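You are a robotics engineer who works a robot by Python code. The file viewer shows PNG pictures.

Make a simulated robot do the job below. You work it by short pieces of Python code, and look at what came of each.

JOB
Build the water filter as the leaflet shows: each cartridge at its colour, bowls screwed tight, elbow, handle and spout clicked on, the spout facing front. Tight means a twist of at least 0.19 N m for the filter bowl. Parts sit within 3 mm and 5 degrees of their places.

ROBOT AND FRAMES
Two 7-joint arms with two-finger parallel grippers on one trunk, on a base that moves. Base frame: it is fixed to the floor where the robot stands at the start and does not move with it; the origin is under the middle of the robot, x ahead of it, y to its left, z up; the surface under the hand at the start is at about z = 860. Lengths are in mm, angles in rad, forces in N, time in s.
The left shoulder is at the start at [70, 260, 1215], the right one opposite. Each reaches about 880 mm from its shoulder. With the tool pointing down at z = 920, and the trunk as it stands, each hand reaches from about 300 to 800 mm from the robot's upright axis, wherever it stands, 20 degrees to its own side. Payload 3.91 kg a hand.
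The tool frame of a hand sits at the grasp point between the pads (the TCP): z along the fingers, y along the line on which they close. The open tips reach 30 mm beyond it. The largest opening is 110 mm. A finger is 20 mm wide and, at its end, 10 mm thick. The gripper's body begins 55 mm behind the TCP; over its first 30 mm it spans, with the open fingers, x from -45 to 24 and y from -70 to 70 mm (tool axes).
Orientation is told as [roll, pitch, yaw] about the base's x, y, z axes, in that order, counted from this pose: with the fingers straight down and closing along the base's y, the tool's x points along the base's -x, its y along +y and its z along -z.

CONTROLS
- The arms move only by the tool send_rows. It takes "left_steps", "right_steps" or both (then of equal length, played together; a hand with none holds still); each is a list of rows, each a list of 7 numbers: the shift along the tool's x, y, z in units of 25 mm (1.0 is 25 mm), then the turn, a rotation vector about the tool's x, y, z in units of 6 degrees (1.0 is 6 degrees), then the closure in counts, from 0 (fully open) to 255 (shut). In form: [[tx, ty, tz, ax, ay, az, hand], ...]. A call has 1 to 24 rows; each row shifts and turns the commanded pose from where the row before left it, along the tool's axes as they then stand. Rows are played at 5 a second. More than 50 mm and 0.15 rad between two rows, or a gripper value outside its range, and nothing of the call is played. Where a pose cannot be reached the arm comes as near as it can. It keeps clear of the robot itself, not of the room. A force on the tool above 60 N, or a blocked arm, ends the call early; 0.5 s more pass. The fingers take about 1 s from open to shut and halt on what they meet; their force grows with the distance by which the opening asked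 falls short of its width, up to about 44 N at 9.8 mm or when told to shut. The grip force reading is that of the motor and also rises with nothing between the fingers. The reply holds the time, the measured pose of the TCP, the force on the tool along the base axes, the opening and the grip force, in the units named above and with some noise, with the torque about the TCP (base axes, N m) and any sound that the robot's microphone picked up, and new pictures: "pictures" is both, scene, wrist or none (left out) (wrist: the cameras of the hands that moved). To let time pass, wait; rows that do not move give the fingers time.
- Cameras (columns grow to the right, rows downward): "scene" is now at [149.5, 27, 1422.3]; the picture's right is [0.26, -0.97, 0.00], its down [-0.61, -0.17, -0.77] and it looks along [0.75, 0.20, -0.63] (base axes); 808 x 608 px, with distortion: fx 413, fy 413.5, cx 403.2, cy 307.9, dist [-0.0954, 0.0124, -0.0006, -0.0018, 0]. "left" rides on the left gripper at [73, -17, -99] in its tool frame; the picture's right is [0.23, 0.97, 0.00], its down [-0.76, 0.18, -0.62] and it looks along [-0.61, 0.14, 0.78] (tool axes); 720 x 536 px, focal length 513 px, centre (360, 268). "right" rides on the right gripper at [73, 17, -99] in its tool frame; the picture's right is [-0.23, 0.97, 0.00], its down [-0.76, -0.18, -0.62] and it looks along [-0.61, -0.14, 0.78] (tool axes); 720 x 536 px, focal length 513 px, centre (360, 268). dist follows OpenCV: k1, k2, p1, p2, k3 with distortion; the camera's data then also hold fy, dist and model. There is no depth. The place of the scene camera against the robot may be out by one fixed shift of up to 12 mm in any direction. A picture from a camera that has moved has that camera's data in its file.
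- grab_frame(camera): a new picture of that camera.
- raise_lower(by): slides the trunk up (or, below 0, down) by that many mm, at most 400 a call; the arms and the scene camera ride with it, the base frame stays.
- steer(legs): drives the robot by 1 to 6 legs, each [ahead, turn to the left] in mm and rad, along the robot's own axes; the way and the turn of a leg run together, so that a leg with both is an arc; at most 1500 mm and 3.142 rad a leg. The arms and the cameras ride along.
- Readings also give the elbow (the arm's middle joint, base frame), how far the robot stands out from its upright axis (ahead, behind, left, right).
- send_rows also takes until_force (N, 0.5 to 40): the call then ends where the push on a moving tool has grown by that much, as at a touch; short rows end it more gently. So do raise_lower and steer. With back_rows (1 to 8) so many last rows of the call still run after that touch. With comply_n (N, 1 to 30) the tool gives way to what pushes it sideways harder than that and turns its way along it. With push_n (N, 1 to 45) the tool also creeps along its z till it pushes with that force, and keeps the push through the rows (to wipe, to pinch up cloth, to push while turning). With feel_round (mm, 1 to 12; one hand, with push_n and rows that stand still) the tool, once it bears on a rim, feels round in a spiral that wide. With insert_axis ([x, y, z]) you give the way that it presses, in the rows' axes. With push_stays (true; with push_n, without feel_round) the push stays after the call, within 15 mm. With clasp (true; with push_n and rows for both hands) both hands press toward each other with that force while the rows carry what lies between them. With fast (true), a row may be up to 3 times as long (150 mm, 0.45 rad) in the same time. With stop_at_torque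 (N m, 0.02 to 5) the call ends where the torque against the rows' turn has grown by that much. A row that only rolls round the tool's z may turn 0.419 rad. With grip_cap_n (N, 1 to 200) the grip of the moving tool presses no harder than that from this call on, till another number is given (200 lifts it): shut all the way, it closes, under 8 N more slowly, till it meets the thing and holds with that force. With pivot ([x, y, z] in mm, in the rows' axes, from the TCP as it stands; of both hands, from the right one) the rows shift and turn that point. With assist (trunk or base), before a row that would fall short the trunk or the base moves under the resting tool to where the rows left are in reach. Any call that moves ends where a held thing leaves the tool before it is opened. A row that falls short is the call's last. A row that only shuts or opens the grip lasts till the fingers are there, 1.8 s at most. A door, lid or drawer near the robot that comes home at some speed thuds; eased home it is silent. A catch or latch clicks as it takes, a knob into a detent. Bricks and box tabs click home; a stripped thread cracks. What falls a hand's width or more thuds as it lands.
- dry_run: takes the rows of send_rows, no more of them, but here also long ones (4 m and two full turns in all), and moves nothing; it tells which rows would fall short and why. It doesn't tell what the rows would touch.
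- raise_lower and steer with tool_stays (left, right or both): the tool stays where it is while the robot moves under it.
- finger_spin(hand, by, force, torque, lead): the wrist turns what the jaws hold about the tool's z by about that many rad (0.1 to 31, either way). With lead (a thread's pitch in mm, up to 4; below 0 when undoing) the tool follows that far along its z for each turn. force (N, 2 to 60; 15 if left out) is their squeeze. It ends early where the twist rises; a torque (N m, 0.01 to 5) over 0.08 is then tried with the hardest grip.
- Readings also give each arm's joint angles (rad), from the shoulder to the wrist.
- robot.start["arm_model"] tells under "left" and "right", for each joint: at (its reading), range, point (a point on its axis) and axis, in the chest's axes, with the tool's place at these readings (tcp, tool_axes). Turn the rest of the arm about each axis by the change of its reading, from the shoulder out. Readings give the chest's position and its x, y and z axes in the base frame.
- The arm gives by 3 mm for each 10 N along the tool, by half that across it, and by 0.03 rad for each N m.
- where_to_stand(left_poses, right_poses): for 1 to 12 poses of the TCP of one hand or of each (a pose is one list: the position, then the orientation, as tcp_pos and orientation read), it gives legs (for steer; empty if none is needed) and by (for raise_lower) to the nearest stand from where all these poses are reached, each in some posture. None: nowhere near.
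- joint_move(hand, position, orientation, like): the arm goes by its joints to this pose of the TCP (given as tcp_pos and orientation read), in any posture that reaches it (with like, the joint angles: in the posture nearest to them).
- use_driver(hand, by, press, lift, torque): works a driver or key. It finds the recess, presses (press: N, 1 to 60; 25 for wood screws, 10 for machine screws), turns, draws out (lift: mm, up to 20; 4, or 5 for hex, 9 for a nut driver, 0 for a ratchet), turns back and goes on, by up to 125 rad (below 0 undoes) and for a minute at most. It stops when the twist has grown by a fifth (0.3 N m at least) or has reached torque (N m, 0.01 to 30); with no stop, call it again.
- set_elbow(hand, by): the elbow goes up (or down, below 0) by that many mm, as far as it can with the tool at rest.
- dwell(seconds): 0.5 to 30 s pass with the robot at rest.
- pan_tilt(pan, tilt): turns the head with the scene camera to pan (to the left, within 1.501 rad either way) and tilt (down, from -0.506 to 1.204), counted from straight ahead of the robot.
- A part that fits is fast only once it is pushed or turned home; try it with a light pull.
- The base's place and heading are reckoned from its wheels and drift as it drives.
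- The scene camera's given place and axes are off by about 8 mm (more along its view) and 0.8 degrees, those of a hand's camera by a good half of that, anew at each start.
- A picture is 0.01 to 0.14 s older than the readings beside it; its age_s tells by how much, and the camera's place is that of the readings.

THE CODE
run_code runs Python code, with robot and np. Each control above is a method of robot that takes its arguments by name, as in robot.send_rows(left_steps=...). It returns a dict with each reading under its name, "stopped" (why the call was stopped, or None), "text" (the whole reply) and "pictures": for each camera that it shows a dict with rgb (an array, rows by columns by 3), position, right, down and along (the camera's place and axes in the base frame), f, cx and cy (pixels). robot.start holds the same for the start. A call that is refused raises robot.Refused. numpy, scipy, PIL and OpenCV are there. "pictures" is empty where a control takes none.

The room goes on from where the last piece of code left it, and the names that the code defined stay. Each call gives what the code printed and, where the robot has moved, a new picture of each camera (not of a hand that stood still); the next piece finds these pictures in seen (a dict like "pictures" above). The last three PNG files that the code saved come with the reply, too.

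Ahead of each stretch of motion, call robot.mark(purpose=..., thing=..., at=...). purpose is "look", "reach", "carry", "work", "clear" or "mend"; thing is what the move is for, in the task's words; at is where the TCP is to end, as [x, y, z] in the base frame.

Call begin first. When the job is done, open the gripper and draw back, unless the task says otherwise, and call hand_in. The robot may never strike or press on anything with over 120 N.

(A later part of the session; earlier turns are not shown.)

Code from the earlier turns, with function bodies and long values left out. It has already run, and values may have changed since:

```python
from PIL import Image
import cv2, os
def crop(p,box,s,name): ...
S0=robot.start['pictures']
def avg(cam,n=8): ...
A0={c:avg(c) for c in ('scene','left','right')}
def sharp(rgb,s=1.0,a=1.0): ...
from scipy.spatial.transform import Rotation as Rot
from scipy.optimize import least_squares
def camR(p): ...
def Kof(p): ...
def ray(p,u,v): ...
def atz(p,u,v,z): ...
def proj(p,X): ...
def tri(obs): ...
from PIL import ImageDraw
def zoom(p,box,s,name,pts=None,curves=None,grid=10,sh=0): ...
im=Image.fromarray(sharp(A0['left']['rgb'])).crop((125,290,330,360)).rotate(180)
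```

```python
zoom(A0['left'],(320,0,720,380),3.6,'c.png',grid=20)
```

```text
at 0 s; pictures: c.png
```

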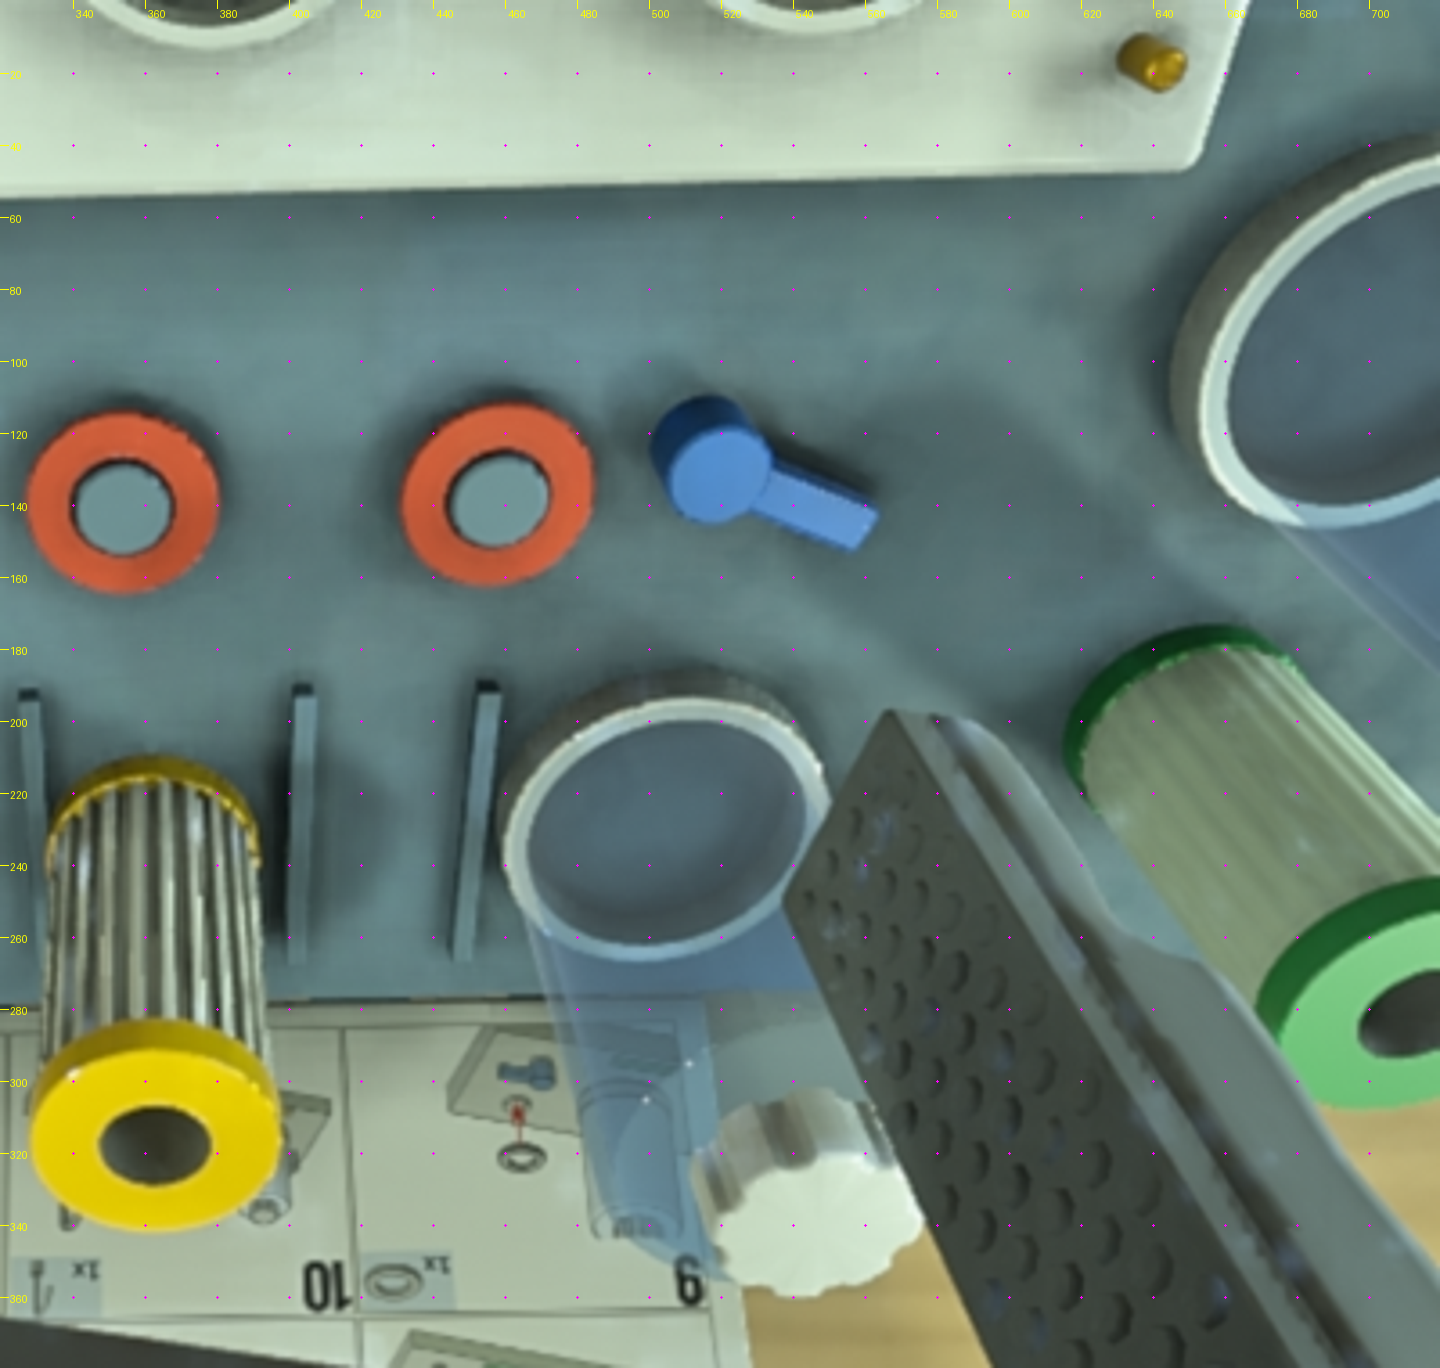

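```python
S,L,R_=A0['scene'],A0['left'],A0['right']
C={'w1':dict(S=(256.3,323.5),L=(458.5,138.8)),'w2':dict(S=(301.7,324.2),L=(353.8,140.8)),'w3':dict(S=(348,324.8),L=(249.6,143.2)),
'cy':dict(S=(301.5,246.6),L=(362.7,317.5)),'ck':dict(S=(366.2,255.7),L=(197.2,294.8)),'cg':dict(S=(160.7,255.5),L=(714,281)),
'handle':dict(S=(230,323.8),L=(519.5,131.3)),'capA':dict(S=(432.5,330),L=(47,125),R=(710,105.5)),'capB':dict(S=(498,285.8),R=(559.5,299.5)),
'elbow':dict(S=(538.2,356.5),R=(451.7,134)),'o3':dict(S=(511.8,317.9),R=(515.3,231.5)),'sstub':dict(S=(395.8,351.2),L=(66.5,17)),
'estub':dict(S=(174.9,346),L=(643.5,18.5)),'bowlM':dict(S=(227.2,232.5),L=(546,339.5)),'mBR':dict(S=(427,347.3),L=(27,60.5)),'mBL':dict(S=(172,342.7),L=(652,46.5)),
'matBR':dict(S=(527.5,282.3),R=(493,334))}
cams=dict(S=S,L=L,R=R_)
for k,o in C.items():
    X,e=tri([(cams[c],*uv) for c,uv in o.items()]); print(k,X,e)
def adj(p,x):
    q=dict(p); R=camR(p); q['position']=np.array(p['position'])+R@x[:3]; R=R@Rot.from_rotvec(x[3:6]).as_matrix()
    q['right'],q['down'],q['along']=R.T; return q
keys=list(C)
def res(x):
    cs={c:adj(cams[c],x[6*i:6*i+6]) for i,c in enumerate('SLR')}
    r=[x[:3]/6,x[3:6]/.008,x[6:9]/2.5,x[9:12]/.005,x[12:15]/2.5,x[15:18]/.005]
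    for j,k in enumerate(keys):
        X=x[18+3*j:21+3*j]
        for c,uv in C[k].items(): r.append((proj(cs[c],X)[0]-uv)/.5)
    return np.concatenate(r)
x0=np.concatenate([np.zeros(18)]+[tri([(cams[c],*uv) for c,uv in C[k].items()])[0] for k in keys])
sol=least_squares(res,x0,x_scale='jac'); x=sol.x
print(sol.cost); 
for i in range(3): print(x[6*i:6*i+3],np.degrees(x[6*i+3:6*i+6]))
P0={k:x[18+3*j:21+3*j] for j,k in enumerate(keys)}
for k in keys: print(k,P0[k])
CAL={'scene':x[:6].copy(),'left':x[6:12].copy(),'right':x[12:18].copy()}
```

```text
w1 [615.4  429.08 929.86] [array([ 0.2, -0.1]), array([ 0.4, -0.2])]
w2 [637.79 350.82 926.54] [array([-0.5,  0.3]), array([-1.1,  0.8])]
w3 [661.26 271.28 922.48] [array([-0.9,  0.8]), array([-2. ,  1.9])]
cy [ 722.87  376.24 1033.44] [array([-1.3,  1.3]), array([-3.1,  3.3])]
ck [ 738.47  257.46 1022.94] [array([-1.1,  1.6]), array([-2.9,  4. ])]
cg [ 627.    599.33 1039.97] [array([3. , 0.6]), array([9.2, 0.3])]
handle [596.83 470.21 935.42] [array([ 0.6, -0.1]), array([ 1.3, -0.5])]
capA [695.87 110.29 903.76] [array([5. , 6.4]), array([1.3, 6.7]), array([18.3,  1.6])]
capB [905.26   8.98 876.05] [array([2.6, 4.9]), array([9.3, 7.8])]
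elbow [673.7  -80.02 911.99] [array([6.1, 4.8]), array([16.4,  5.3])]
o3 [805.92 -30.53 874.69] [array([4.1, 5.1]), array([12.3,  7. ])]
sstub [585.5  158.77 958.68] [array([-0.9,  0.9]), array([-2.4,  2.3])]
estub [503.35 505.93 958.05] [array([1.7, 0. ]), array([ 4.7, -1.3])]
bowlM [ 666.9   479.48 1081.37] [array([-0.1,  0. ]), array([-0.3,  0.1])]
mBR [628.96 117.85 935.4 ] [array([-1. ,  1.2]), array([-2.7,  2.7])]
mBL [518.15 528.2  945.77] [array([2. , 0.1]), array([ 5.6, -1.4])]
matBR [963.65 -59.15 857.02] [array([3.3, 5. ]), array([9.7, 7.4])]
9.042863582696423
[ 5.06  6.2  -9.94] [-0.74  0.54 -0.21]
[-1.22  0.37  1.37] [-0.17  0.01  0.06]
[ 2.32  0.2  -0.58] [0.01 0.24 0.05]
w1 [635.58 441.62 885.66]
w2 [657.45 354.67 886.11]
w3 [679.96 267.84 886.  ]
cy [756.69 385.38 995.96]
ck [762.45 252.91 995.23]
cg [658.06 640.67 995.1 ]
handle [615.7  487.43 890.78]
capA [696.13 106.07 896.89]
capB [877.22  -0.78 891.95]
elbow [670.52 -86.88 905.83]
o3 [792.56 -38.02 879.64]
sstub [594.62 147.95 932.17]
estub [510.84 522.28 922.3 ]
bowlM [ 712.99  515.   1032.94]
mBR [640.67 104.58 907.41]
mBL [527.75 547.19 907.21]
matBR [932.15 -66.57 873.73]
at 0 s; pictures: none, as the robot has not moved
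```

```python
Sc=adj(S,CAL['scene'])
th=0.25
def T(X,th=th): 
    X=np.array(X,float); return np.array([X[0]*np.cos(th)+X[1]*np.sin(th),-X[0]*np.sin(th)+X[1]*np.cos(th),X[2]])
for k in keys: print(k,T(P0[k]))
zm=876
for n,uv,z in [('matFL',(54,423),zm),('matFR',(581,435),zm),('tabFR',(757,436),zm-4),('tabF',(400,438),zm-4),('tabFL',(2,425),zm-4),('o1',(464,385),zm+2),('o2',(533.6,402.2),zm+2),
  ('sockY',(203.5,366.5),919),('sockK',(269.5,368),919),('sockG',(337.6,370),919),('mFL',(134,409),907),('mFR',(430.5,418),907),('hstub',(394.7,394.5),912),('ring',(442.3,287.5),zm+3),('capC',(158,283),zm+10),
  ('spout',(405,290.5),zm),('bowlR',(448.5,307),zm+12),('bowlL',(152,332.5),zm+12),('legR',(582,578),0),('legM',(283,530),0),('shelfFL',(282,574),200),('shelfFR',(578,578),200),('shelf2',(272,482),500),('leafTop',(428,144),1140),('leafBot',(427,280),zm)]:
    print(n,T(atz(Sc,*uv,z)))
def dia(p,uv1,uv2,z): return np.linalg.norm(atz(p,*uv1,z)-atz(p,*uv2,z))
print('oring',dia(Sc,(439.5,383),(488.3,386.5),878),'collar',dia(Sc,(315,372),(360.5,368),919),'bowl',dia(Sc,(427.2,307),(470.3,308),888),'washer',dia(Sc,(336,326),(360.3,325.5),884))
zoom(A0['scene'],(0,400,808,608),1.8,'a.png',grid=50)
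```

```text
w1 [725.08 270.64 885.66]
w2 [724.76 180.99 886.11]
w3 [725.09  91.29 886.  ]
cy [828.51 186.2  995.96]
ck [801.32  56.42 995.23]
cg [796.1  457.95 995.1 ]
handle [717.15 319.95 890.78]
capA [700.73 -69.45 896.89]
capB [ 849.75 -217.78  891.95]
elbow [ 628.18 -250.07  905.83]
o3 [ 758.51 -232.92  879.64]
sstub [612.74  -3.76 932.17]
estub [624.17 379.66 922.3 ]
bowlM [ 818.24  322.59 1032.94]
mBR [646.63 -57.18 907.41]
mBL [646.72 399.61 907.21]
matBR [ 886.7  -295.11  873.73]
matFL [487.92 548.2  876.  ]
matFR [ 490.31 -292.91  876.  ]
tabFR [ 481.6  -596.36  872.  ]
tabF [487.73 -12.7  872.  ]
tabFL [479.95 644.2  872.  ]
o1 [ 587.36 -119.23  878.  ]
o2 [ 551.89 -230.79  878.  ]
sockY [582.18 312.27 919.  ]
sockK [582.55 201.21 919.  ]
sockG [581.23  89.61 919.  ]
mFL [501.5 399.  907. ]
mFR [500.26 -57.64 907.  ]
hstub [539.27  -3.49 912.  ]
ring [856.54 -98.91 879.  ]
capC [852.12 533.04 886.  ]
spout [847.93 -17.69 876.  ]
bowlR [ 779.95 -106.06  888.  ]
bowlL [691.64 467.81 888.  ]
legR [ 527.11 -587.05    0.  ]
legM [673.28 376.12   0.  ]
shelfFL [481.47 299.55 200.  ]
shelfFR [ 473.18 -495.76  200.  ]
shelf2 [595.4  287.93 500.  ]
leafTop [1003.7   -61.54 1140.  ]
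leafBot [887.39 -66.72 876.  ]
oring 82.57907799892418 collar 73.06233596552323 bowl 87.2902271858808 washer 46.77285435456248
at 0 s; pictures: a.png
```

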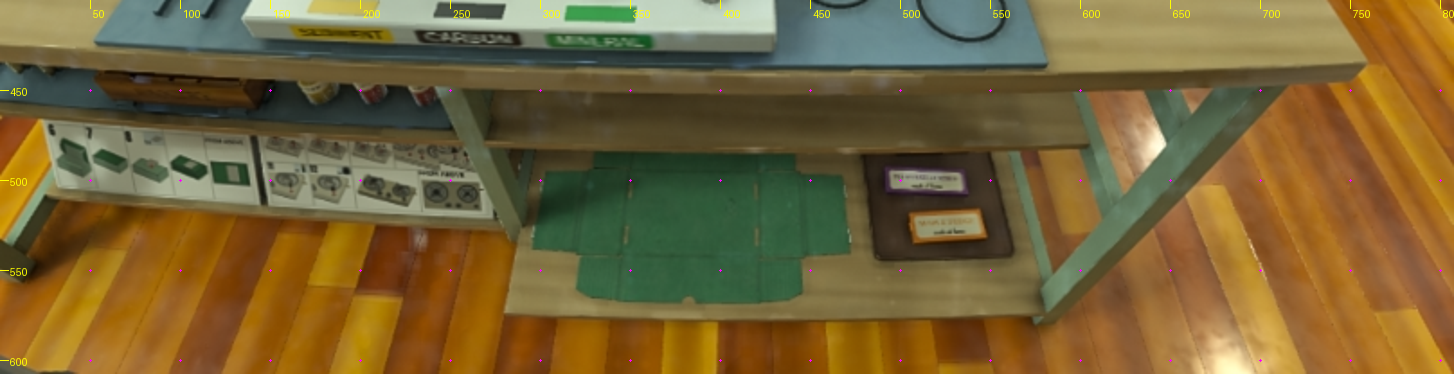

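```python
AM=robot.start['arm_model']
R0=np.array([[-1,0,0],[0,1,0],[0,0,-1.]])
def oriR(o): return Rot.from_euler('xyz',o).as_matrix()@R0
def Rori(R): return Rot.from_matrix(R@R0.T).as_euler('xyz')
def fk(h,q,all=False):
    m=AM[h]; R=np.eye(3); t=np.zeros(3); pts=[];axs=[]
    for i in range(7):
        p=np.array(m['point'][i]); a=np.array(m['axis'][i]); a=a/np.linalg.norm(a)
        pts.append(R@p+t); axs.append(R@a)
        Ri=Rot.from_rotvec(a*(q[i]-m['at'][i])).as_matrix()
        t=R@(p-Ri@p)+t; R=R@Ri
    P=R@np.array(m['tcp'])+t; Rt=R@np.array(m['tool_axes']).T
    return (P,Rt,pts,axs) if all else (P,Rt)
def ik(h,P,Rt,q0=None,it=120):
    m=AM[h]; lo,hi=np.array(m['range']).T; q=np.array(q0 if q0 is not None else m['at'],float)
    for k in range(it):
        p,R,pts,axs=fk(h,q,True)
        e=np.concatenate([(P-p)/200,Rot.from_matrix(Rt@R.T).as_rotvec()])
        if np.linalg.norm(e)<1e-3: break
        J=np.array([np.concatenate([np.cross(a,p-pt)/200,a]) for a,pt in zip(axs,pts)]).T
        n=np.linalg.norm(e); e=e*min(1,.3/n)
        act=np.ones(7)
        for _ in range(3):
            Ja=J*act; dq=Ja.T@np.linalg.solve(Ja@Ja.T+1e-3*np.eye(6),e)
            bad=((q+dq<lo)|(q+dq>hi))&(act>0)&((q<=lo+1e-6)|(q>=hi-1e-6))
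            if not bad.any(): break
            act[bad]=0
        q=np.clip(q+dq,lo,hi)
    return q,np.linalg.norm(P-p),np.linalg.norm(Rot.from_matrix(Rt@R.T).as_rotvec())
tg={'elbow':('right',628,-250,915),'estub':('right',624,380,940),'estubL':('left',624,380,940),'elbowL':('left',628,-250,915),'o1':('right',587,-119,900),'o2':('right',552,-231,900),'o3':('right',758,-233,900),
'sYr':('right',582,312,930),'sGl':('left',582,90,930),'sKl':('left',582,201,930),'w3r':('right',725,91,905),'w1':('left',725,271,905),'cy':('left',828,186,985),'ck':('right',801,56,985),'cg':('left',796,458,985),
'capB':('right',850,-218,905),'capC':('left',852,533,905),'capCup':('left',852,533,1080),'bM':('left',818,322,1040),'bMup':('left',818,322,1200),'bR':('right',780,-106,1040),'bRup':('right',780,-106,1200),'ring':('right',857,-99,900),'spout':('right',848,-18,1020),
'bYup':('left',582,312,1230),'bKup':('left',582,201,1230),'bGup':('right',582,90,1230),'hstubL':('left',539,-4,940)}
import time
t0=time.time()
for a0,b0,zc in [(130,160,1216),(160,160,1216),(160,160,1150),(180,160,1216)]:
    out=[]
    for k,(h,a,b,z) in tg.items():
        q,ep,er=ik(h,np.array([a-a0,b-b0,z-zc]),R0,it=60)
        if ep>1 or er>.01: out.append((k,round(ep),round(er,2)))
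    print(a0,b0,zc,out)
def B(a,b,z,th=th): return [a*np.cos(th)-b*np.sin(th),a*np.sin(th)+b*np.cos(th),z]
lp=[B(*tg[k][1:])+[0,0,th] for k in ('estubL','sGl','cy','cg','capC','bM','bYup','hstubL')]
rp=[B(*tg[k][1:])+[0,0,th] for k in ('elbow','o2','sYr','capB','ring','spout','bRup','bGup')]
r=robot.where_to_stand(left_poses=lp,right_poses=rp); print(r)
```

```text
130 160 1216 [('estub', 34, np.float64(0.19)), ('elbowL', 376, np.float64(0.59)), ('sYr', 7, np.float64(0.06)), ('sGl', 16, np.float64(0.11)), ('sKl', 18, np.float64(0.14)), ('cy', 27, np.float64(0.09)), ('capB', 25, np.float64(0.07)), ('capC', 103, np.float64(0.19)), ('capCup', 13, np.float64(0.09)), ('bMup', 46, np.float64(0.12)), ('ring', 54, np.float64(0.09)), ('spout', 6, np.float64(0.03)), ('bKup', 6, np.float64(0.04)), ('bGup', 5, np.float64(0.04)), ('hstubL', 19, np.float64(0.16))]
160 160 1216 [('estub', 30, np.float64(0.18)), ('elbowL', 263, np.float64(0.47)), ('sYr', 16, np.float64(0.12)), ('sGl', 25, np.float64(0.18)), ('sKl', 27, np.float64(0.21)), ('capCup', 10, np.float64(0.03)), ('bMup', 9, np.float64(0.02)), ('bYup', 8, np.float64(0.05)), ('bKup', 14, np.float64(0.1)), ('bGup', 14, np.float64(0.1)), ('hstubL', 28, np.float64(0.22))]
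160 160 1150 [('estub', 28, np.float64(0.19)), ('estubL', 3, np.float64(0.02)), ('elbowL', 110, np.float64(0.61)), ('sYr', 54, np.float64(0.09)), ('sGl', 28, np.float64(0.21)), ('sKl', 31, np.float64(0.23)), ('capCup', 42, np.float64(0.1)), ('bMup', 47, np.float64(0.17)), ('bRup', 4, np.float64(0.03)), ('bKup', 2, np.float64(0.01)), ('hstubL', 93, np.float64(0.14))]
180 160 1216 [('estub', 27, np.float64(0.19)), ('estubL', 5, np.float64(0.04)), ('elbowL', 136, np.float64(0.5)), ('sYr', 22, np.float64(0.16)), ('sGl', 31, np.float64(0.23)), ('sKl', 32, np.float64(0.25)), ('bYup', 14, np.float64(0.09)), ('bKup', 20, np.float64(0.14)), ('bGup', 20, np.float64(0.14)), ('hstubL', 34, np.float64(0.26))]
{'stopped': None, 'text': 'legs: None\nby: None', 'legs': None, 'by': None, 'pictures': {}}
at 0 s; pictures: scene
```

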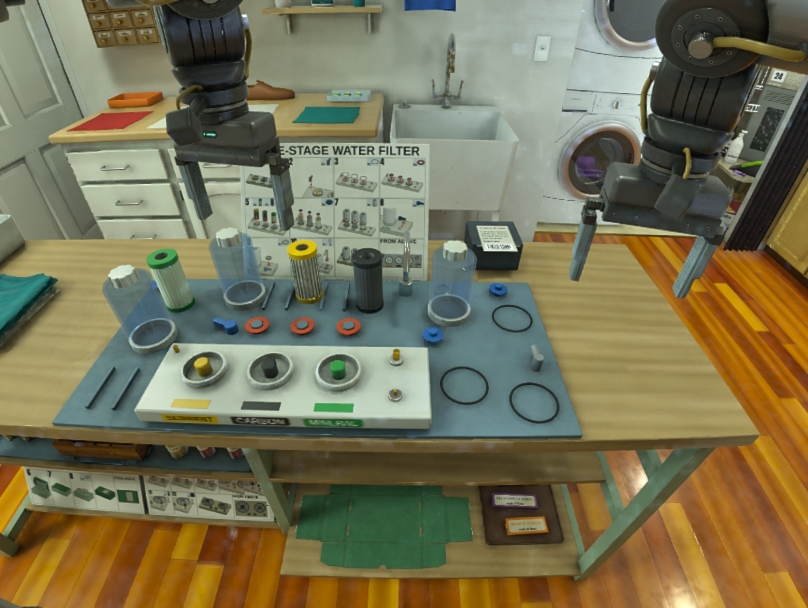

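```python
def rodr(a,t):
    K=np.array([[0,-a[2],a[1]],[a[2],0,-a[0]],[-a[1],a[0],0]]); return np.eye(3)+np.sin(t)*K+(1-np.cos(t))*K@K
MM={h:dict(p=np.array(AM[h]['point']),a=np.array(AM[h]['axis'])/np.linalg.norm(AM[h]['axis'],axis=1)[:,None],at=np.array(AM[h]['at']),lo=np.array(AM[h]['range'])[:,0],hi=np.array(AM[h]['range'])[:,1],tcp=np.array(AM[h]['tcp']),Rt=np.array(AM[h]['tool_axes']).T) for h in AM}
def fk(h,q,all=False):
    m=MM[h]; R=np.eye(3); t=np.zeros(3); pts=np.zeros((7,3));axs=np.zeros((7,3))
    for i in range(7):
        p=m['p'][i]; a=m['a'][i]; pts[i]=R@p+t; axs[i]=R@a
        Ri=rodr(a,q[i]-m['at'][i]); t=R@(p-Ri@p)+t; R=R@Ri
    P=R@m['tcp']+t; Rt=R@m['Rt']
    return (P,Rt,pts,axs) if all else (P,Rt)
def ik(h,P,Rt,q0=None,nf=60):
    m=MM[h]; q0=np.clip(np.array(q0 if q0 is not None else m['at'],float),m['lo']+1e-4,m['hi']-1e-4)
    def f(q):
        p,R=fk(h,q); return np.concatenate([(p-P)/200,cv2.Rodrigues(R@Rt.T)[0][:,0]])
    def J(q):
        p,R,pts,axs=fk(h,q,True); return np.vstack([np.cross(axs,p-pts).T/200,axs.T])
    s=least_squares(f,q0,J,bounds=(m['lo'],m['hi']),max_nfev=nf,xtol=1e-5,ftol=1e-5)
    return s.x,np.linalg.norm(s.fun[:3])*200,np.linalg.norm(s.fun[3:])
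print(fk('left',np.zeros(7),True))
t0=time.time()
for dz in (-310,-180,0):
    print('dz',dz,'y:',list(range(-300,501,100)))
    for x in range(350,751,50):
        row=[]
        for y in range(-300,501,100):
            q,ep,er=ik('left',np.array([x,y,dz]),R0,nf=40); row.append('%4d'%(ep+er*200))
        print(x,' '.join(row))
print(time.time()-t0)
```

```text
(array([  70.07,  260.11, -877.75]), array([[-1.,  0.,  0.],
       [ 0.,  1.,  0.],
       [-0.,  0., -1.]]), array([[  69.8 ,  187.7 ,    0.1 ],
       [  69.8 ,  260.  ,    0.11],
       [  69.86,  260.04, -113.44],
       [ 100.94,  260.1 , -378.3 ],
       [  70.  ,  260.08, -610.28],
       [  69.96,  260.1 , -687.75],
       [  69.97,  260.1 , -742.75]]), array([[ 0., -1., -0.],
       [ 1., -0.,  0.],
       [-0., -0.,  1.],
       [-0., -1., -0.],
       [ 1., -0.,  0.],
       [-0., -1., -0.],
       [-0., -0.,  1.]]))
dz -310 y: [-300, -200, -100, 0, 100, 200, 300, 400, 500]
350  136   83  104  114  102   69   12    6    5
400  129   56   65   79   69   40    0    0   14
450  131   46   28   43   36   10   11    0    0
500  139   55    7    6   21   44    0    3   10
550  153   72    0   30    5   15   10   10    0
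600  172   94   24    0    0    7    2    1   12
650  195  120   51    0    0    2    0   17   42
700  222  153   62   33    6   31   37    3   27
750  252  181   98   74   48   34   33   44   67
dz -180 y: [-300, -200, -100, 0, 100, 200, 300, 400, 500]
350  159  108  113  133  127   93   26   11   11
400  143   76   78   95   88   58    7    1    0
450  135   53   41   57   51   24    4    3    1
500  138   54    4   19   14    0    0   11    2
550  150   69    0   24    1   19    0    7    1
600  168   90   21    1    1    0    2    0   16
650  190  115   46    0    5    2   11   21    0
700  216  142   74   31    8    0   28   10   34
750  246  173  107   70   47   36   37   49   72
dz 0 y: [-300, -200, -100, 0, 100, 200, 300, 400, 500]
350  165   86   66   88   86   56    0    0   72
400  151   64   38   54   51   22   10    0   50
450  147   59    5   20   16    0    2    0   26
500  153   70    1    3    6   11    2    1   14
550  166   88   18    2   10    1    2    1   21
600  184  110   41    0   19   12    0    0   26
650  207  134   67   28   12    6    9   24   54
700  232  161   95   63   46   40   43   56   80
750  261  192  129   99   82   75   78   91  113
3.7099878787994385
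at 0 s; pictures: none, as the robot has not moved
```

```python
Z={h:fk(h,np.zeros(7),True) for h in MM}
print(Z['right'][3].round(1), Z['right'][2].round(0))
def rotv(a,t):
    return Rot.from_rotvec(np.outer(t,np.round(a))).as_matrix()
def family(h,P,Rt,nphi=180):
    P0_,Rt0,pts,ax=Z[h]; m=MM[h]; ax=np.round(ax)
    Sh,E,P5,W=pts[1],pts[3],pts[4],pts[5]
    R7=Rt@Rt0.T; Wt=P+R7@(W-P0_)
    q7=np.linspace(m['lo'][6],m['hi'][6],nphi); q6=np.linspace(m['lo'][5],m['hi'][5],81)
    R6=R7@rotv(ax[6],-q7); R5=np.einsum('aij,bjk->abik',R6,rotv(ax[5],-q6))
    q4g=np.linspace(-0.15,2.9,400); sg=(E-P5)+rotv(ax[3],-q4g)@(Sh-E); dg=np.linalg.norm(sg,axis=1); i0=dg.argmax()
    sols=[]
    def ev(R5):
        P5t=Wt+R5@(P5-W); v=Sh-P5t; d=np.linalg.norm(v,axis=-1)
        q4=np.interp(-d,-dg[i0:],q4g[i0:]); sx=np.interp(q4,q4g,sg[:,0])
        vl=np.einsum('...ji,...j->...i',R5,v)
        return vl[...,0]-sx,q4,vl,d<dg[i0]
    g,q4,vl,ok=ev(R5)
    ia,ib=np.nonzero((g[:,1:]*g[:,:-1]<0)&ok[:,1:]&ok[:,:-1])
    if not len(ia): return np.zeros((0,7))
    q6s=q6[ib]+(q6[1]-q6[0])*g[ia,ib]/(g[ia,ib]-g[ia,ib+1]); R5s=R6[ia]@rotv(ax[5],-q6s)
    g,q4,vl,ok=ev(R5s); sz=np.interp(q4,q4g,sg[:,2])
    q5=np.arctan2(vl[:,1]*np.sign(sz),vl[:,2]*np.sign(sz))*ax[4][0]
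    R3=R5s@rotv(ax[4],-q5)@rotv(ax[3],-q4)
    e=Rot.from_matrix(R3).as_euler('YXZ')
    out=[]
    for ee in (e,np.stack([e[:,0]+np.pi,np.pi-e[:,1],e[:,2]+np.pi],1)):
        q=np.stack([ee[:,0]*ax[0][1],ee[:,1]*ax[1][0],ee[:,2]*ax[2][2],q4,q5,q6s,q7[ia]],1)
        mid=(m['lo']+m['hi'])/2; q=(q-mid+np.pi)%(2*np.pi)-np.pi+mid
        out.append(q[((q>=m['lo'])&(q<=m['hi'])).all(1)])
    return np.vstack(out)
for h in MM:
    f=family(h,MM[h]['tcp'],R0); i=np.abs(f-MM[h]['at']).sum(1).argmin(); print(len(f),f[i],MM[h]['at'],fk(h,f[i])[0])
def marg(h,f): return np.minimum(f-MM[h]['lo'],MM[h]['hi']-f)[:,:6].min(1)
for dz in (-450,-310,-180,0):
    print('dz',dz,'y:',list(range(-300,701,100)),'(elbow up / elbow down margin)')
    for x in range(300,801,50):
        row=[]
        for y in range(-300,701,100):
            f=family('left',np.array([x,y,dz]),R0,90); mg=marg('left',f)
            up=np.abs(f[:,5])<1.2 
            row.append('%3s/%-3s'%tuple(('%d'%(100*mg[s].max()) if s.any() else '-') for s in (up,~up)))
        print(x,' '.join(row))
```

```text
[[ 0. -1. -0.]
 [-1.  0. -0.]
 [ 0.  0. -1.]
 [ 0. -1. -0.]
 [-1. -0. -0.]
 [ 0. -1. -0.]
 [ 0.  0. -1.]] [[  70. -188.    0.]
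 [  70. -260.    0.]
 [  70. -260. -113.]
 [ 101. -260. -378.]
 [  70. -260. -610.]
 [  70. -260. -688.]
 [  70. -260. -743.]]
13 [ 2.42  0.51 -2.31  1.51 -1.39  0.73  2.36] [ 2.39  0.53 -2.24  1.5  -1.46  0.69  2.34] [544.07 334.37 -15.86]
11 [ 2.21  0.18 -1.99  1.37 -1.44  0.67  2.67] [ 2.2   0.18 -1.97  1.36 -1.46  0.66  2.66] [ 566.33 -137.99  -40.08]
dz -450 y: [-300, -200, -100, 0, 100, 200, 300, 400, 500, 600, 700] (elbow up / elbow down margin)
300   -/-     -/-     5/2    22/-    14/-    25/-    23/-    33/-    45/-    46/0    53/11 
350   -/-     -/-     9/5    27/-    31/-     -/-    15/-    39/-    40/-    54/3    55/16 
400   -/-     -/-     5/10   32/1    27/-    30/-    40/-    42/-    43/0    52/8    50/26 
450   -/-     -/-    10/6    23/6    25/0    35/-    42/-    39/-    49/4    49/14   51/44 
500   -/-     -/-     4/2    31/12   45/6    41/2    41/2    41/5    45/11   50/25   19/52 
550   -/-     -/-     -/-    25/13   43/13   44/9    46/9    45/12   46/19   44/47    -/-  
600   -/-     -/-     -/-    16/16   41/24   42/19   46/18   44/25   43/44    -/47    -/-  
650   -/-     -/-     -/-     -/7    18/30   39/42   41/44   38/52    -/50    -/-     -/-  
700   -/-     -/-     -/-     -/-     -/-     -/35    -/44    -/-     -/-     -/-     -/-  
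750   -/-     -/-     -/-     -/-     -/-     -/-     -/-     -/-     -/-     -/-     -/-  
800   -/-     -/-     -/-     -/-     -/-     -/-     -/-     -/-     -/-     -/-     -/-  
dz -310 y: [-300, -200, -100, 0, 100, 200, 300, 400, 500, 600, 700] (elbow up / elbow down margin)
300   -/-     -/-     1/-    10/-     7/-     -/-     -/-     4/-    18/-    53/-    62/-  
350   -/-     -/-     8/-    20/-     -/-     3/-     -/-     -/-    37/-    61/-    57/-  
400   -/-     -/-    12/-    30/-    30/-    23/-     -/-    20/-    43/-    47/-    46/-  
450   -/-     -/-    10/-    35/-    39/-     -/-    27/-    29/-    39/-    43/-    39/-  
500   -/-     -/-     9/-    27/-     6/-    28/-    36/-    29/-    30/-    36/-    29/9  
550   -/-     -/-     0/-    29/-    36/-    33/-    33/-    29/-    36/-    37/-     -/36 
600   -/-     -/-     -/-    22/-    39/-    37/-    33/-    31/-    35/-    23/25    -/-  
650   -/-     -/-     -/-     4/10   34/0    32/-    35/-    33/-    25/25    -/37    -/-  
700   -/-     -/-     -/-     -/-     -/24   16/30   19/28    -/35    -/38    -/-     -/-  
750   -/-     -/-     -/-     -/-     -/-     -/-     -/-     -/-     -/-     -/-     -/-  
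800   -/-     -/-     -/-     -/-     -/-     -/-     -/-     -/-     -/-     -/-     -/-  
dz -180 y: [-300, -200, -100, 0, 100, 200, 300, 400, 500, 600, 700] (elbow up / elbow down margin)
300   -/-     -/-     8/-     -/-     -/-     -/-     -/-     -/-    17/-    47/-    61/-  
350   -/-     -/-    13/-    24/-    14/-     0/-     -/-    10/-    25/-    58/-    62/-  
400   -/-     -/-    13/-    34/-    20/-     -/-     -/-     7/-    42/-    53/-    53/-  
450   -/-     -/-    13/-    37/-    46/-     -/-     7/-    29/-    38/-    50/-    48/-  
500   -/-     -/-     7/-    33/-    18/-    31/-    22/-    16/-    42/-    46/-    32/-  
550   -/-     -/-     1/-    24/-    36/-    37/-    25/-    22/-    24/-    29/-    10/11 
600   -/-     -/-     -/-    22/-    33/-    29/-    24/-    29/-    34/-    24/-     -/25 
650   -/-     -/-     -/-     6/-    28/-    27/-    26/-    29/-    20/-     -/20    -/-  
700   -/-     -/-     -/-     -/4     -/3     6/-     8/-     -/1     -/22    -/-     -/-  
750   -/-     -/-     -/-     -/-     -/-     -/21    -/23    -/-     -/-     -/-     -/-  
800   -/-     -/-     -/-     -/-     -/-     -/-     -/-     -/-     -/-     -/-     -/-  
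dz 0 y: [-300, -200, -100, 0, 100, 200, 300, 400, 500, 600, 700] (elbow up / elbow down margin)
300   -/-     -/-    21/-    41/-     -/-     6/-     -/-     -/-    27/-    39/-    39/-  
350   -/-     -/-    20/-    38/-    33/-     -/-     -/-    14/-    29/-    42/-    40/-  
400   -/-     -/-    16/-    41/-    31/-     -/-    23/-    19/-    34/-    44/-    43/-  
450   -/-     -/-    10/-    37/-    31/-    29/-    22/-    20/-    40/-    46/-     -/41 
500   -/-     -/-     2/-    27/-    31/-    29/-    21/-    22/-    25/-    32/-     -/22 
550   -/-     -/-     -/-    20/-    29/-    23/-    13/-    28/-    30/-     -/19    -/14 
600   -/-     -/-     -/-     -/5    20/-    18/-    13/-    19/-     -/10    -/4     -/-  
650   -/-     -/-     -/-     -/-     -/-     -/-     -/-     -/-     -/-     -/-     -/-  
700   -/-     -/-     -/-     -/-     -/-     -/-     -/-     -/-     -/-     -/-     -/-  
750   -/-     -/-     -/-     -/-     -/-     -/-     -/-     -/-     -/-     -/-     -/-  
800   -/-     -/-     -/-     -/-     -/-     -/-     -/-     -/-     -/-     -/-     -/-
at 0 s; pictures: none, as the robot has not moved
```

```python
def pose(r,h): return np.array(r[h+'_tcp_pos'],float),oriR(r[h+'_orientation'])
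st=robot.start
for h in ('left','right'):
    P,Rt=pose(st,h); p=S0[h]
    print(h,Rt.T@(p['position']-P),(Rt.T@camR(p)).T.round(4).tolist())
    P,Rt=pose(st,h); p=A0[h]
    print(h,Rt.T@(p['position']-P),(Rt.T@camR(p)).T.round(4).tolist())
ims=[]
for h in ('left','right'):
    P,Rt=pose(st,h); p=A0[h]; cv=[]
    for sy in (-55,55):
        for sx in (-10,10):
            cv.append(proj(p,[P+Rt@np.array([sx,sy,z]) for z in np.arange(30,-40,-2)]))
        cv.append(proj(p,[P+Rt@np.array([x,sy,30]) for x in np.arange(-10,10,1)]))
    zoom(p,(0,60,720,420),2,h+'.png',curves=cv,grid=20)
print(robot.grab_frame(camera='left').keys())
```

```text
left [  74.72  -17.22 -100.42] [[0.2262, 0.9741, 0.0015], [-0.7622, 0.178, -0.6224], [-0.6066, 0.1397, 0.7827]]
left [  74.72  -17.22 -100.42] [[0.2262, 0.9741, 0.0015], [-0.7622, 0.178, -0.6224], [-0.6066, 0.1397, 0.7827]]
right [ 71.69  16.27 -98.84] [[-0.2278, 0.9737, 0.0009], [-0.7624, -0.1778, -0.6222], [-0.6056, -0.1424, 0.7829]]
right [ 71.69  16.27 -98.84] [[-0.2278, 0.9737, 0.0009], [-0.7624, -0.1778, -0.6222], [-0.6056, -0.1424, 0.7829]]
dict_keys(['stopped', 'text', 'taken', 'pictures'])
at 0 s; pictures: left.png, right.png
```

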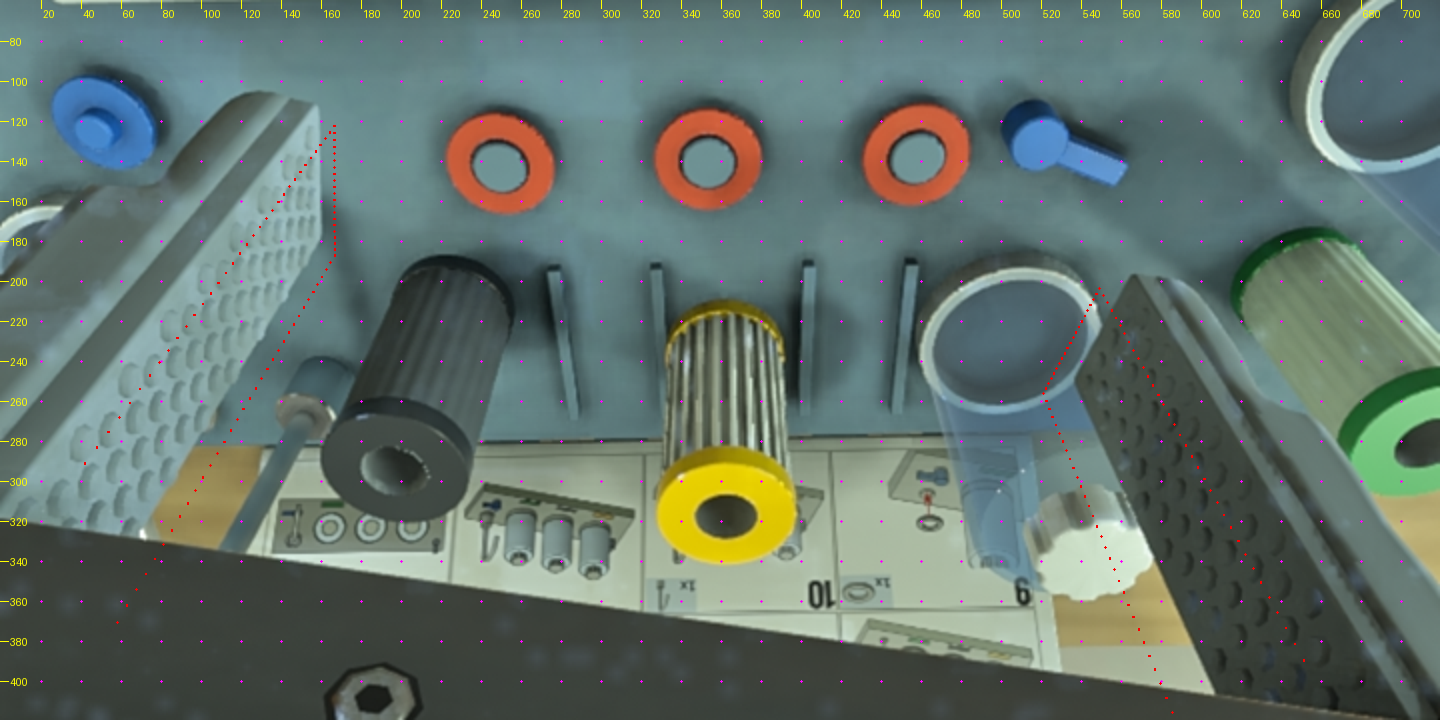

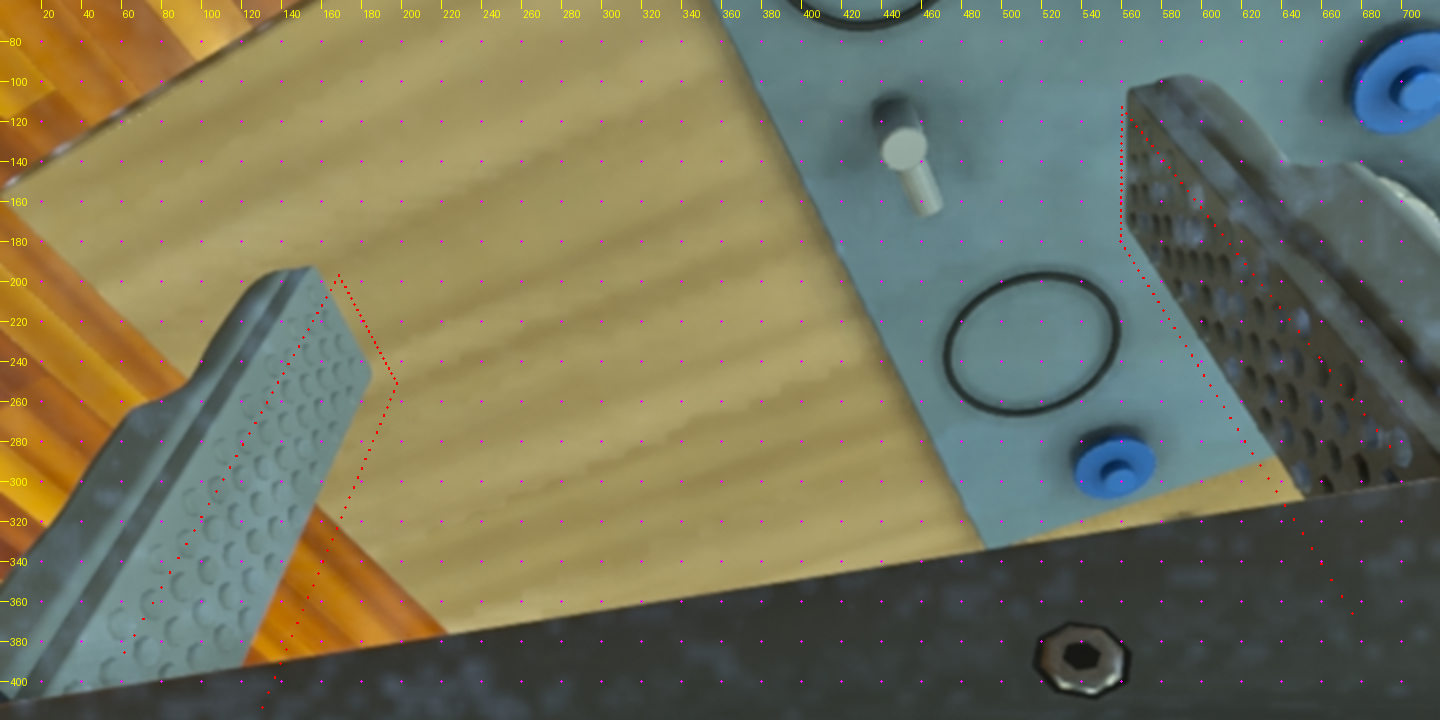

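```python
robot.mark(purpose="look",thing="room for the base beside the bench",at=[545,335,1198])
r=robot.pan_tilt(pan=0.7,tilt=1.05); print(r['text'])
S1=avg('scene',4)
```

```text
clock: 1.3
left_tcp_pos: [544.9, 335.1, 1198.1]
left_orientation: [0.001, 0.0, 0.001]
left_force: [0.5, 0.1, -0.2]
left_moment: [-0.01, 0.0, 0.0]
left_width: 110.1
left_grip_force: 0.1
left_joint angles: [2.386, 0.529, -2.236, 1.496, -1.459, 0.689, 2.339]
left_elbow: [315.4, 428.9, 1450.9]
right_tcp_pos: [566.7, -137.8, 1174.9]
right_orientation: [0.0, -0.002, 0.001]
right_force: [0.3, -0.3, -0.4]
right_moment: [0.0, 0.04, -0.03]
right_width: 109.9
right_grip_force: 0.0
right_joint angles: [2.201, 0.185, -1.967, 1.361, -1.459, 0.656, 2.658]
right_elbow: [378.3, -301.2, 1429.0]
trunk travel left (down, up): [-725.0, 215.0]
robot x, y, heading: [-2.1, -3.4, 0.001]
stands out: [620.0, 284.0, 514.0, 379.0]
chest position: [0.8, 0.3, 1216.0]
chest axes: [[1.0, 0.0, -0.0002], [0.0, 1.0, -0.0001], [0.0002, 0.0001, 1.0]]
head pan, tilt: [0.7, 1.051]
at 1 s; pictures: scene
```

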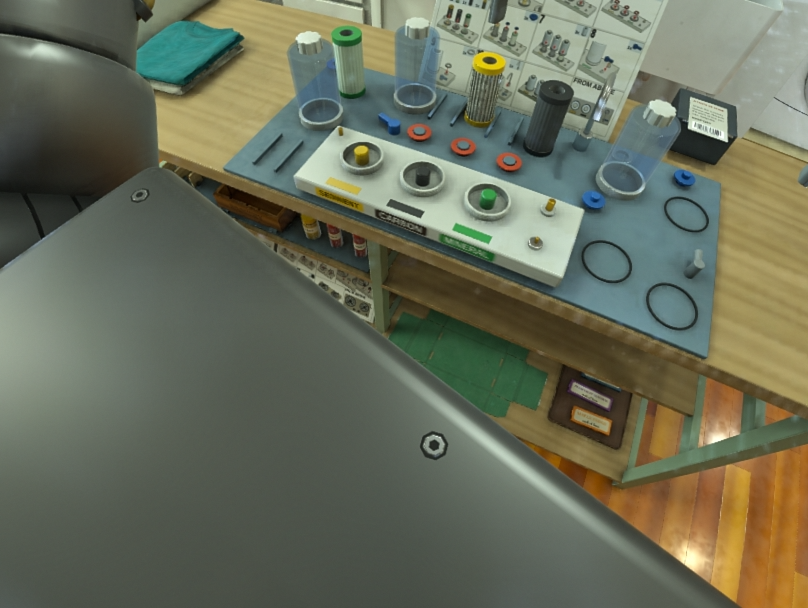

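```python
LAST=r
def upd(r):
    global LAST
    if 'left_tcp_pos' in r: LAST=r
    return r
def show(r,h=None):
    hs=[h] if h else ['left','right']
    s='t=%.1f stop=%s'%(r['clock'],r['stopped'])
    for h in hs:
        s+='\n %s pos %s ori %s F %s M %s w %.1f g %.1f q %s'%(h,r[h+'_tcp_pos'],r[h+'_orientation'],r[h+'_force'],r[h+'_moment'],r[h+'_width'],r[h+'_grip_force'],r[h+'_joint angles'])
    extra=[l for l in r['text'].split('\n') if not (l.startswith(('left_','right_','clock','trunk travel','stands out','chest axes','head pan')))]
    print(s,'\n',' | '.join(extra))
tx,ty,_=B(100,130,0); x,y,hd=r['robot x, y, heading']
d=np.hypot(tx-x,ty-y); ang=np.arctan2(ty-y,tx-x)
robot.mark(purpose="reach",thing="elbow",at=[670,-87,1000])
r=upd(robot.steer(legs=[[0,float(ang-hd)],[float(d),0],[0,float(0.67-ang)]])); show(r); print(r['stands out'])
if not r['stopped']:
    r=upd(robot.pan_tilt(pan=-0.36,tilt=0.85))
    A1={c:avg(c,6) for c in ('scene','left','right')}; ST1=r
    Image.fromarray(A1['left']['rgb']).save('a.png'); Image.fromarray(A1['right']['rgb']).save('b.png')
```

```text
t=7.5 stop=None
 left pos [313.0, 746.0, 1199.5] ori [0.0, 0.002, 0.637] F [-0.2, -0.3, -0.1] M [0.01, -0.03, -0.02] w 110.1 g 0.0 q [2.386, 0.531, -2.234, 1.494, -1.463, 0.689, 2.337]
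 right pos [611.0, 379.2, 1175.0] ori [0.001, 0.001, 0.637] F [-0.2, -0.1, 0.0] M [0.0, 0.01, 0.03] w 109.9 g 0.0 q [2.199, 0.185, -1.965, 1.36, -1.463, 0.656, 2.656] 
 robot x, y, heading: [73.5, 157.1, 0.638] | chest position: [73.8, 154.4, 1214.8]
[620.0, 284.0, 514.0, 380.0]
at 9 s; pictures: scene, right, left, a.png, b.png
```

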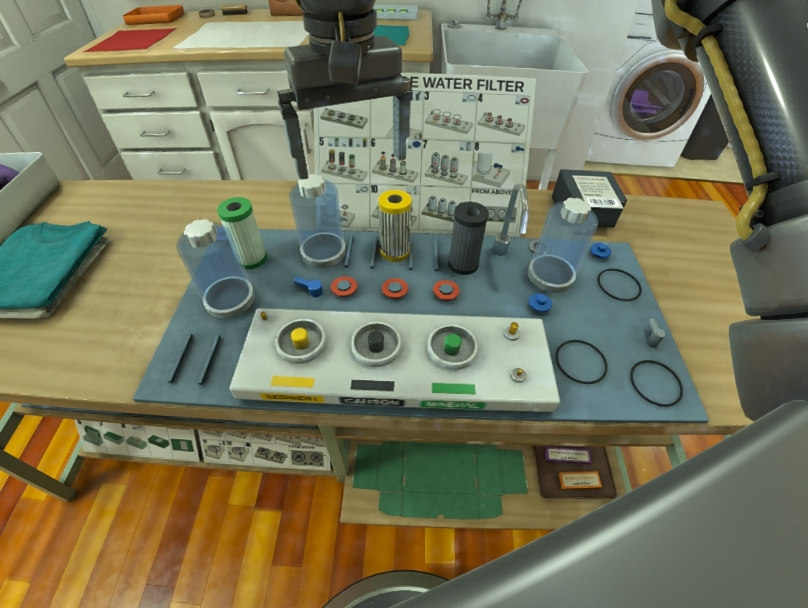

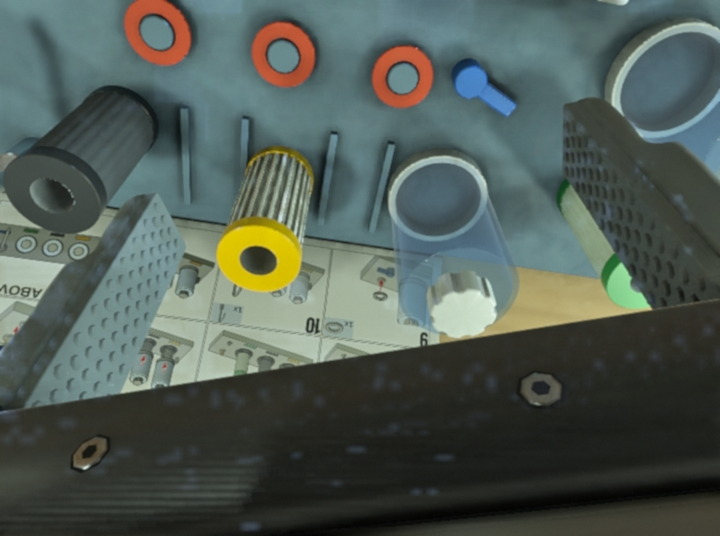

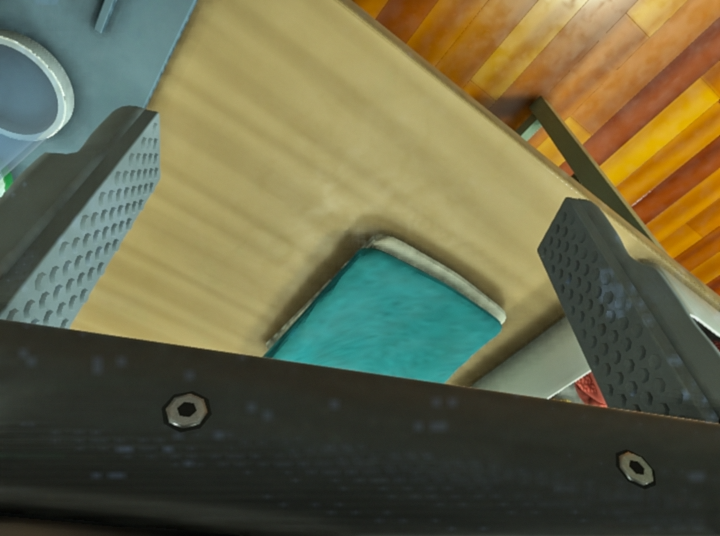

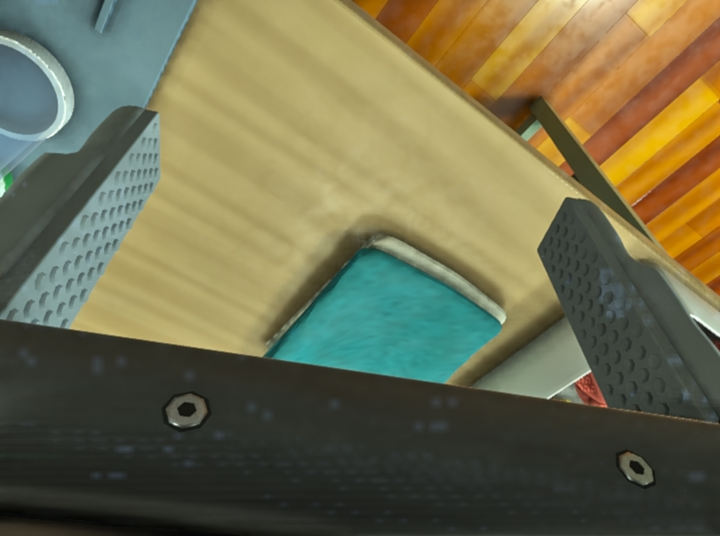

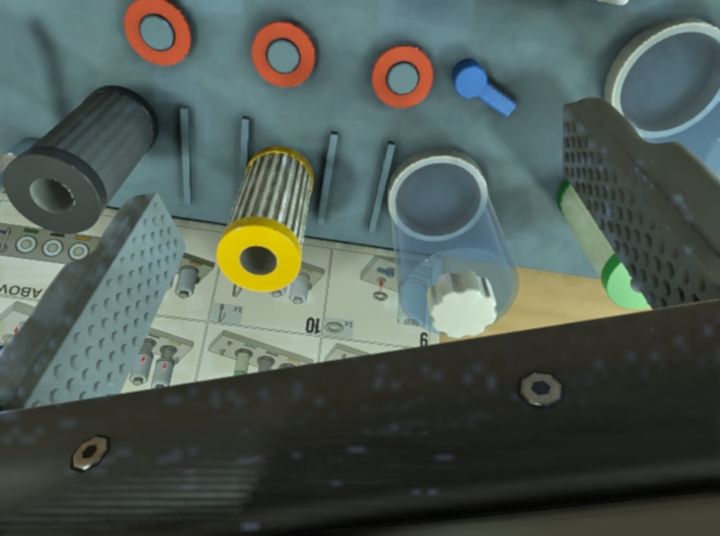

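```python
S2=A1['scene']; R2=A1['right']
pp=lambda p,c:[proj(adj(p,CAL[c]),P0[k])[0] for k in keys]
zoom(S2,(160,160,430,420),5,'a.png',pts=pp(S2,'scene'),sh=.6)
zoom(S2,(420,170,700,430),5,'b.png',pts=pp(S2,'scene'),sh=.6)
zoom(R2,(0,0,560,360),2.6,'c.png',pts=pp(R2,'right'),grid=20)
```

```text
at 9 s; pictures: a.png, b.png, c.png
```

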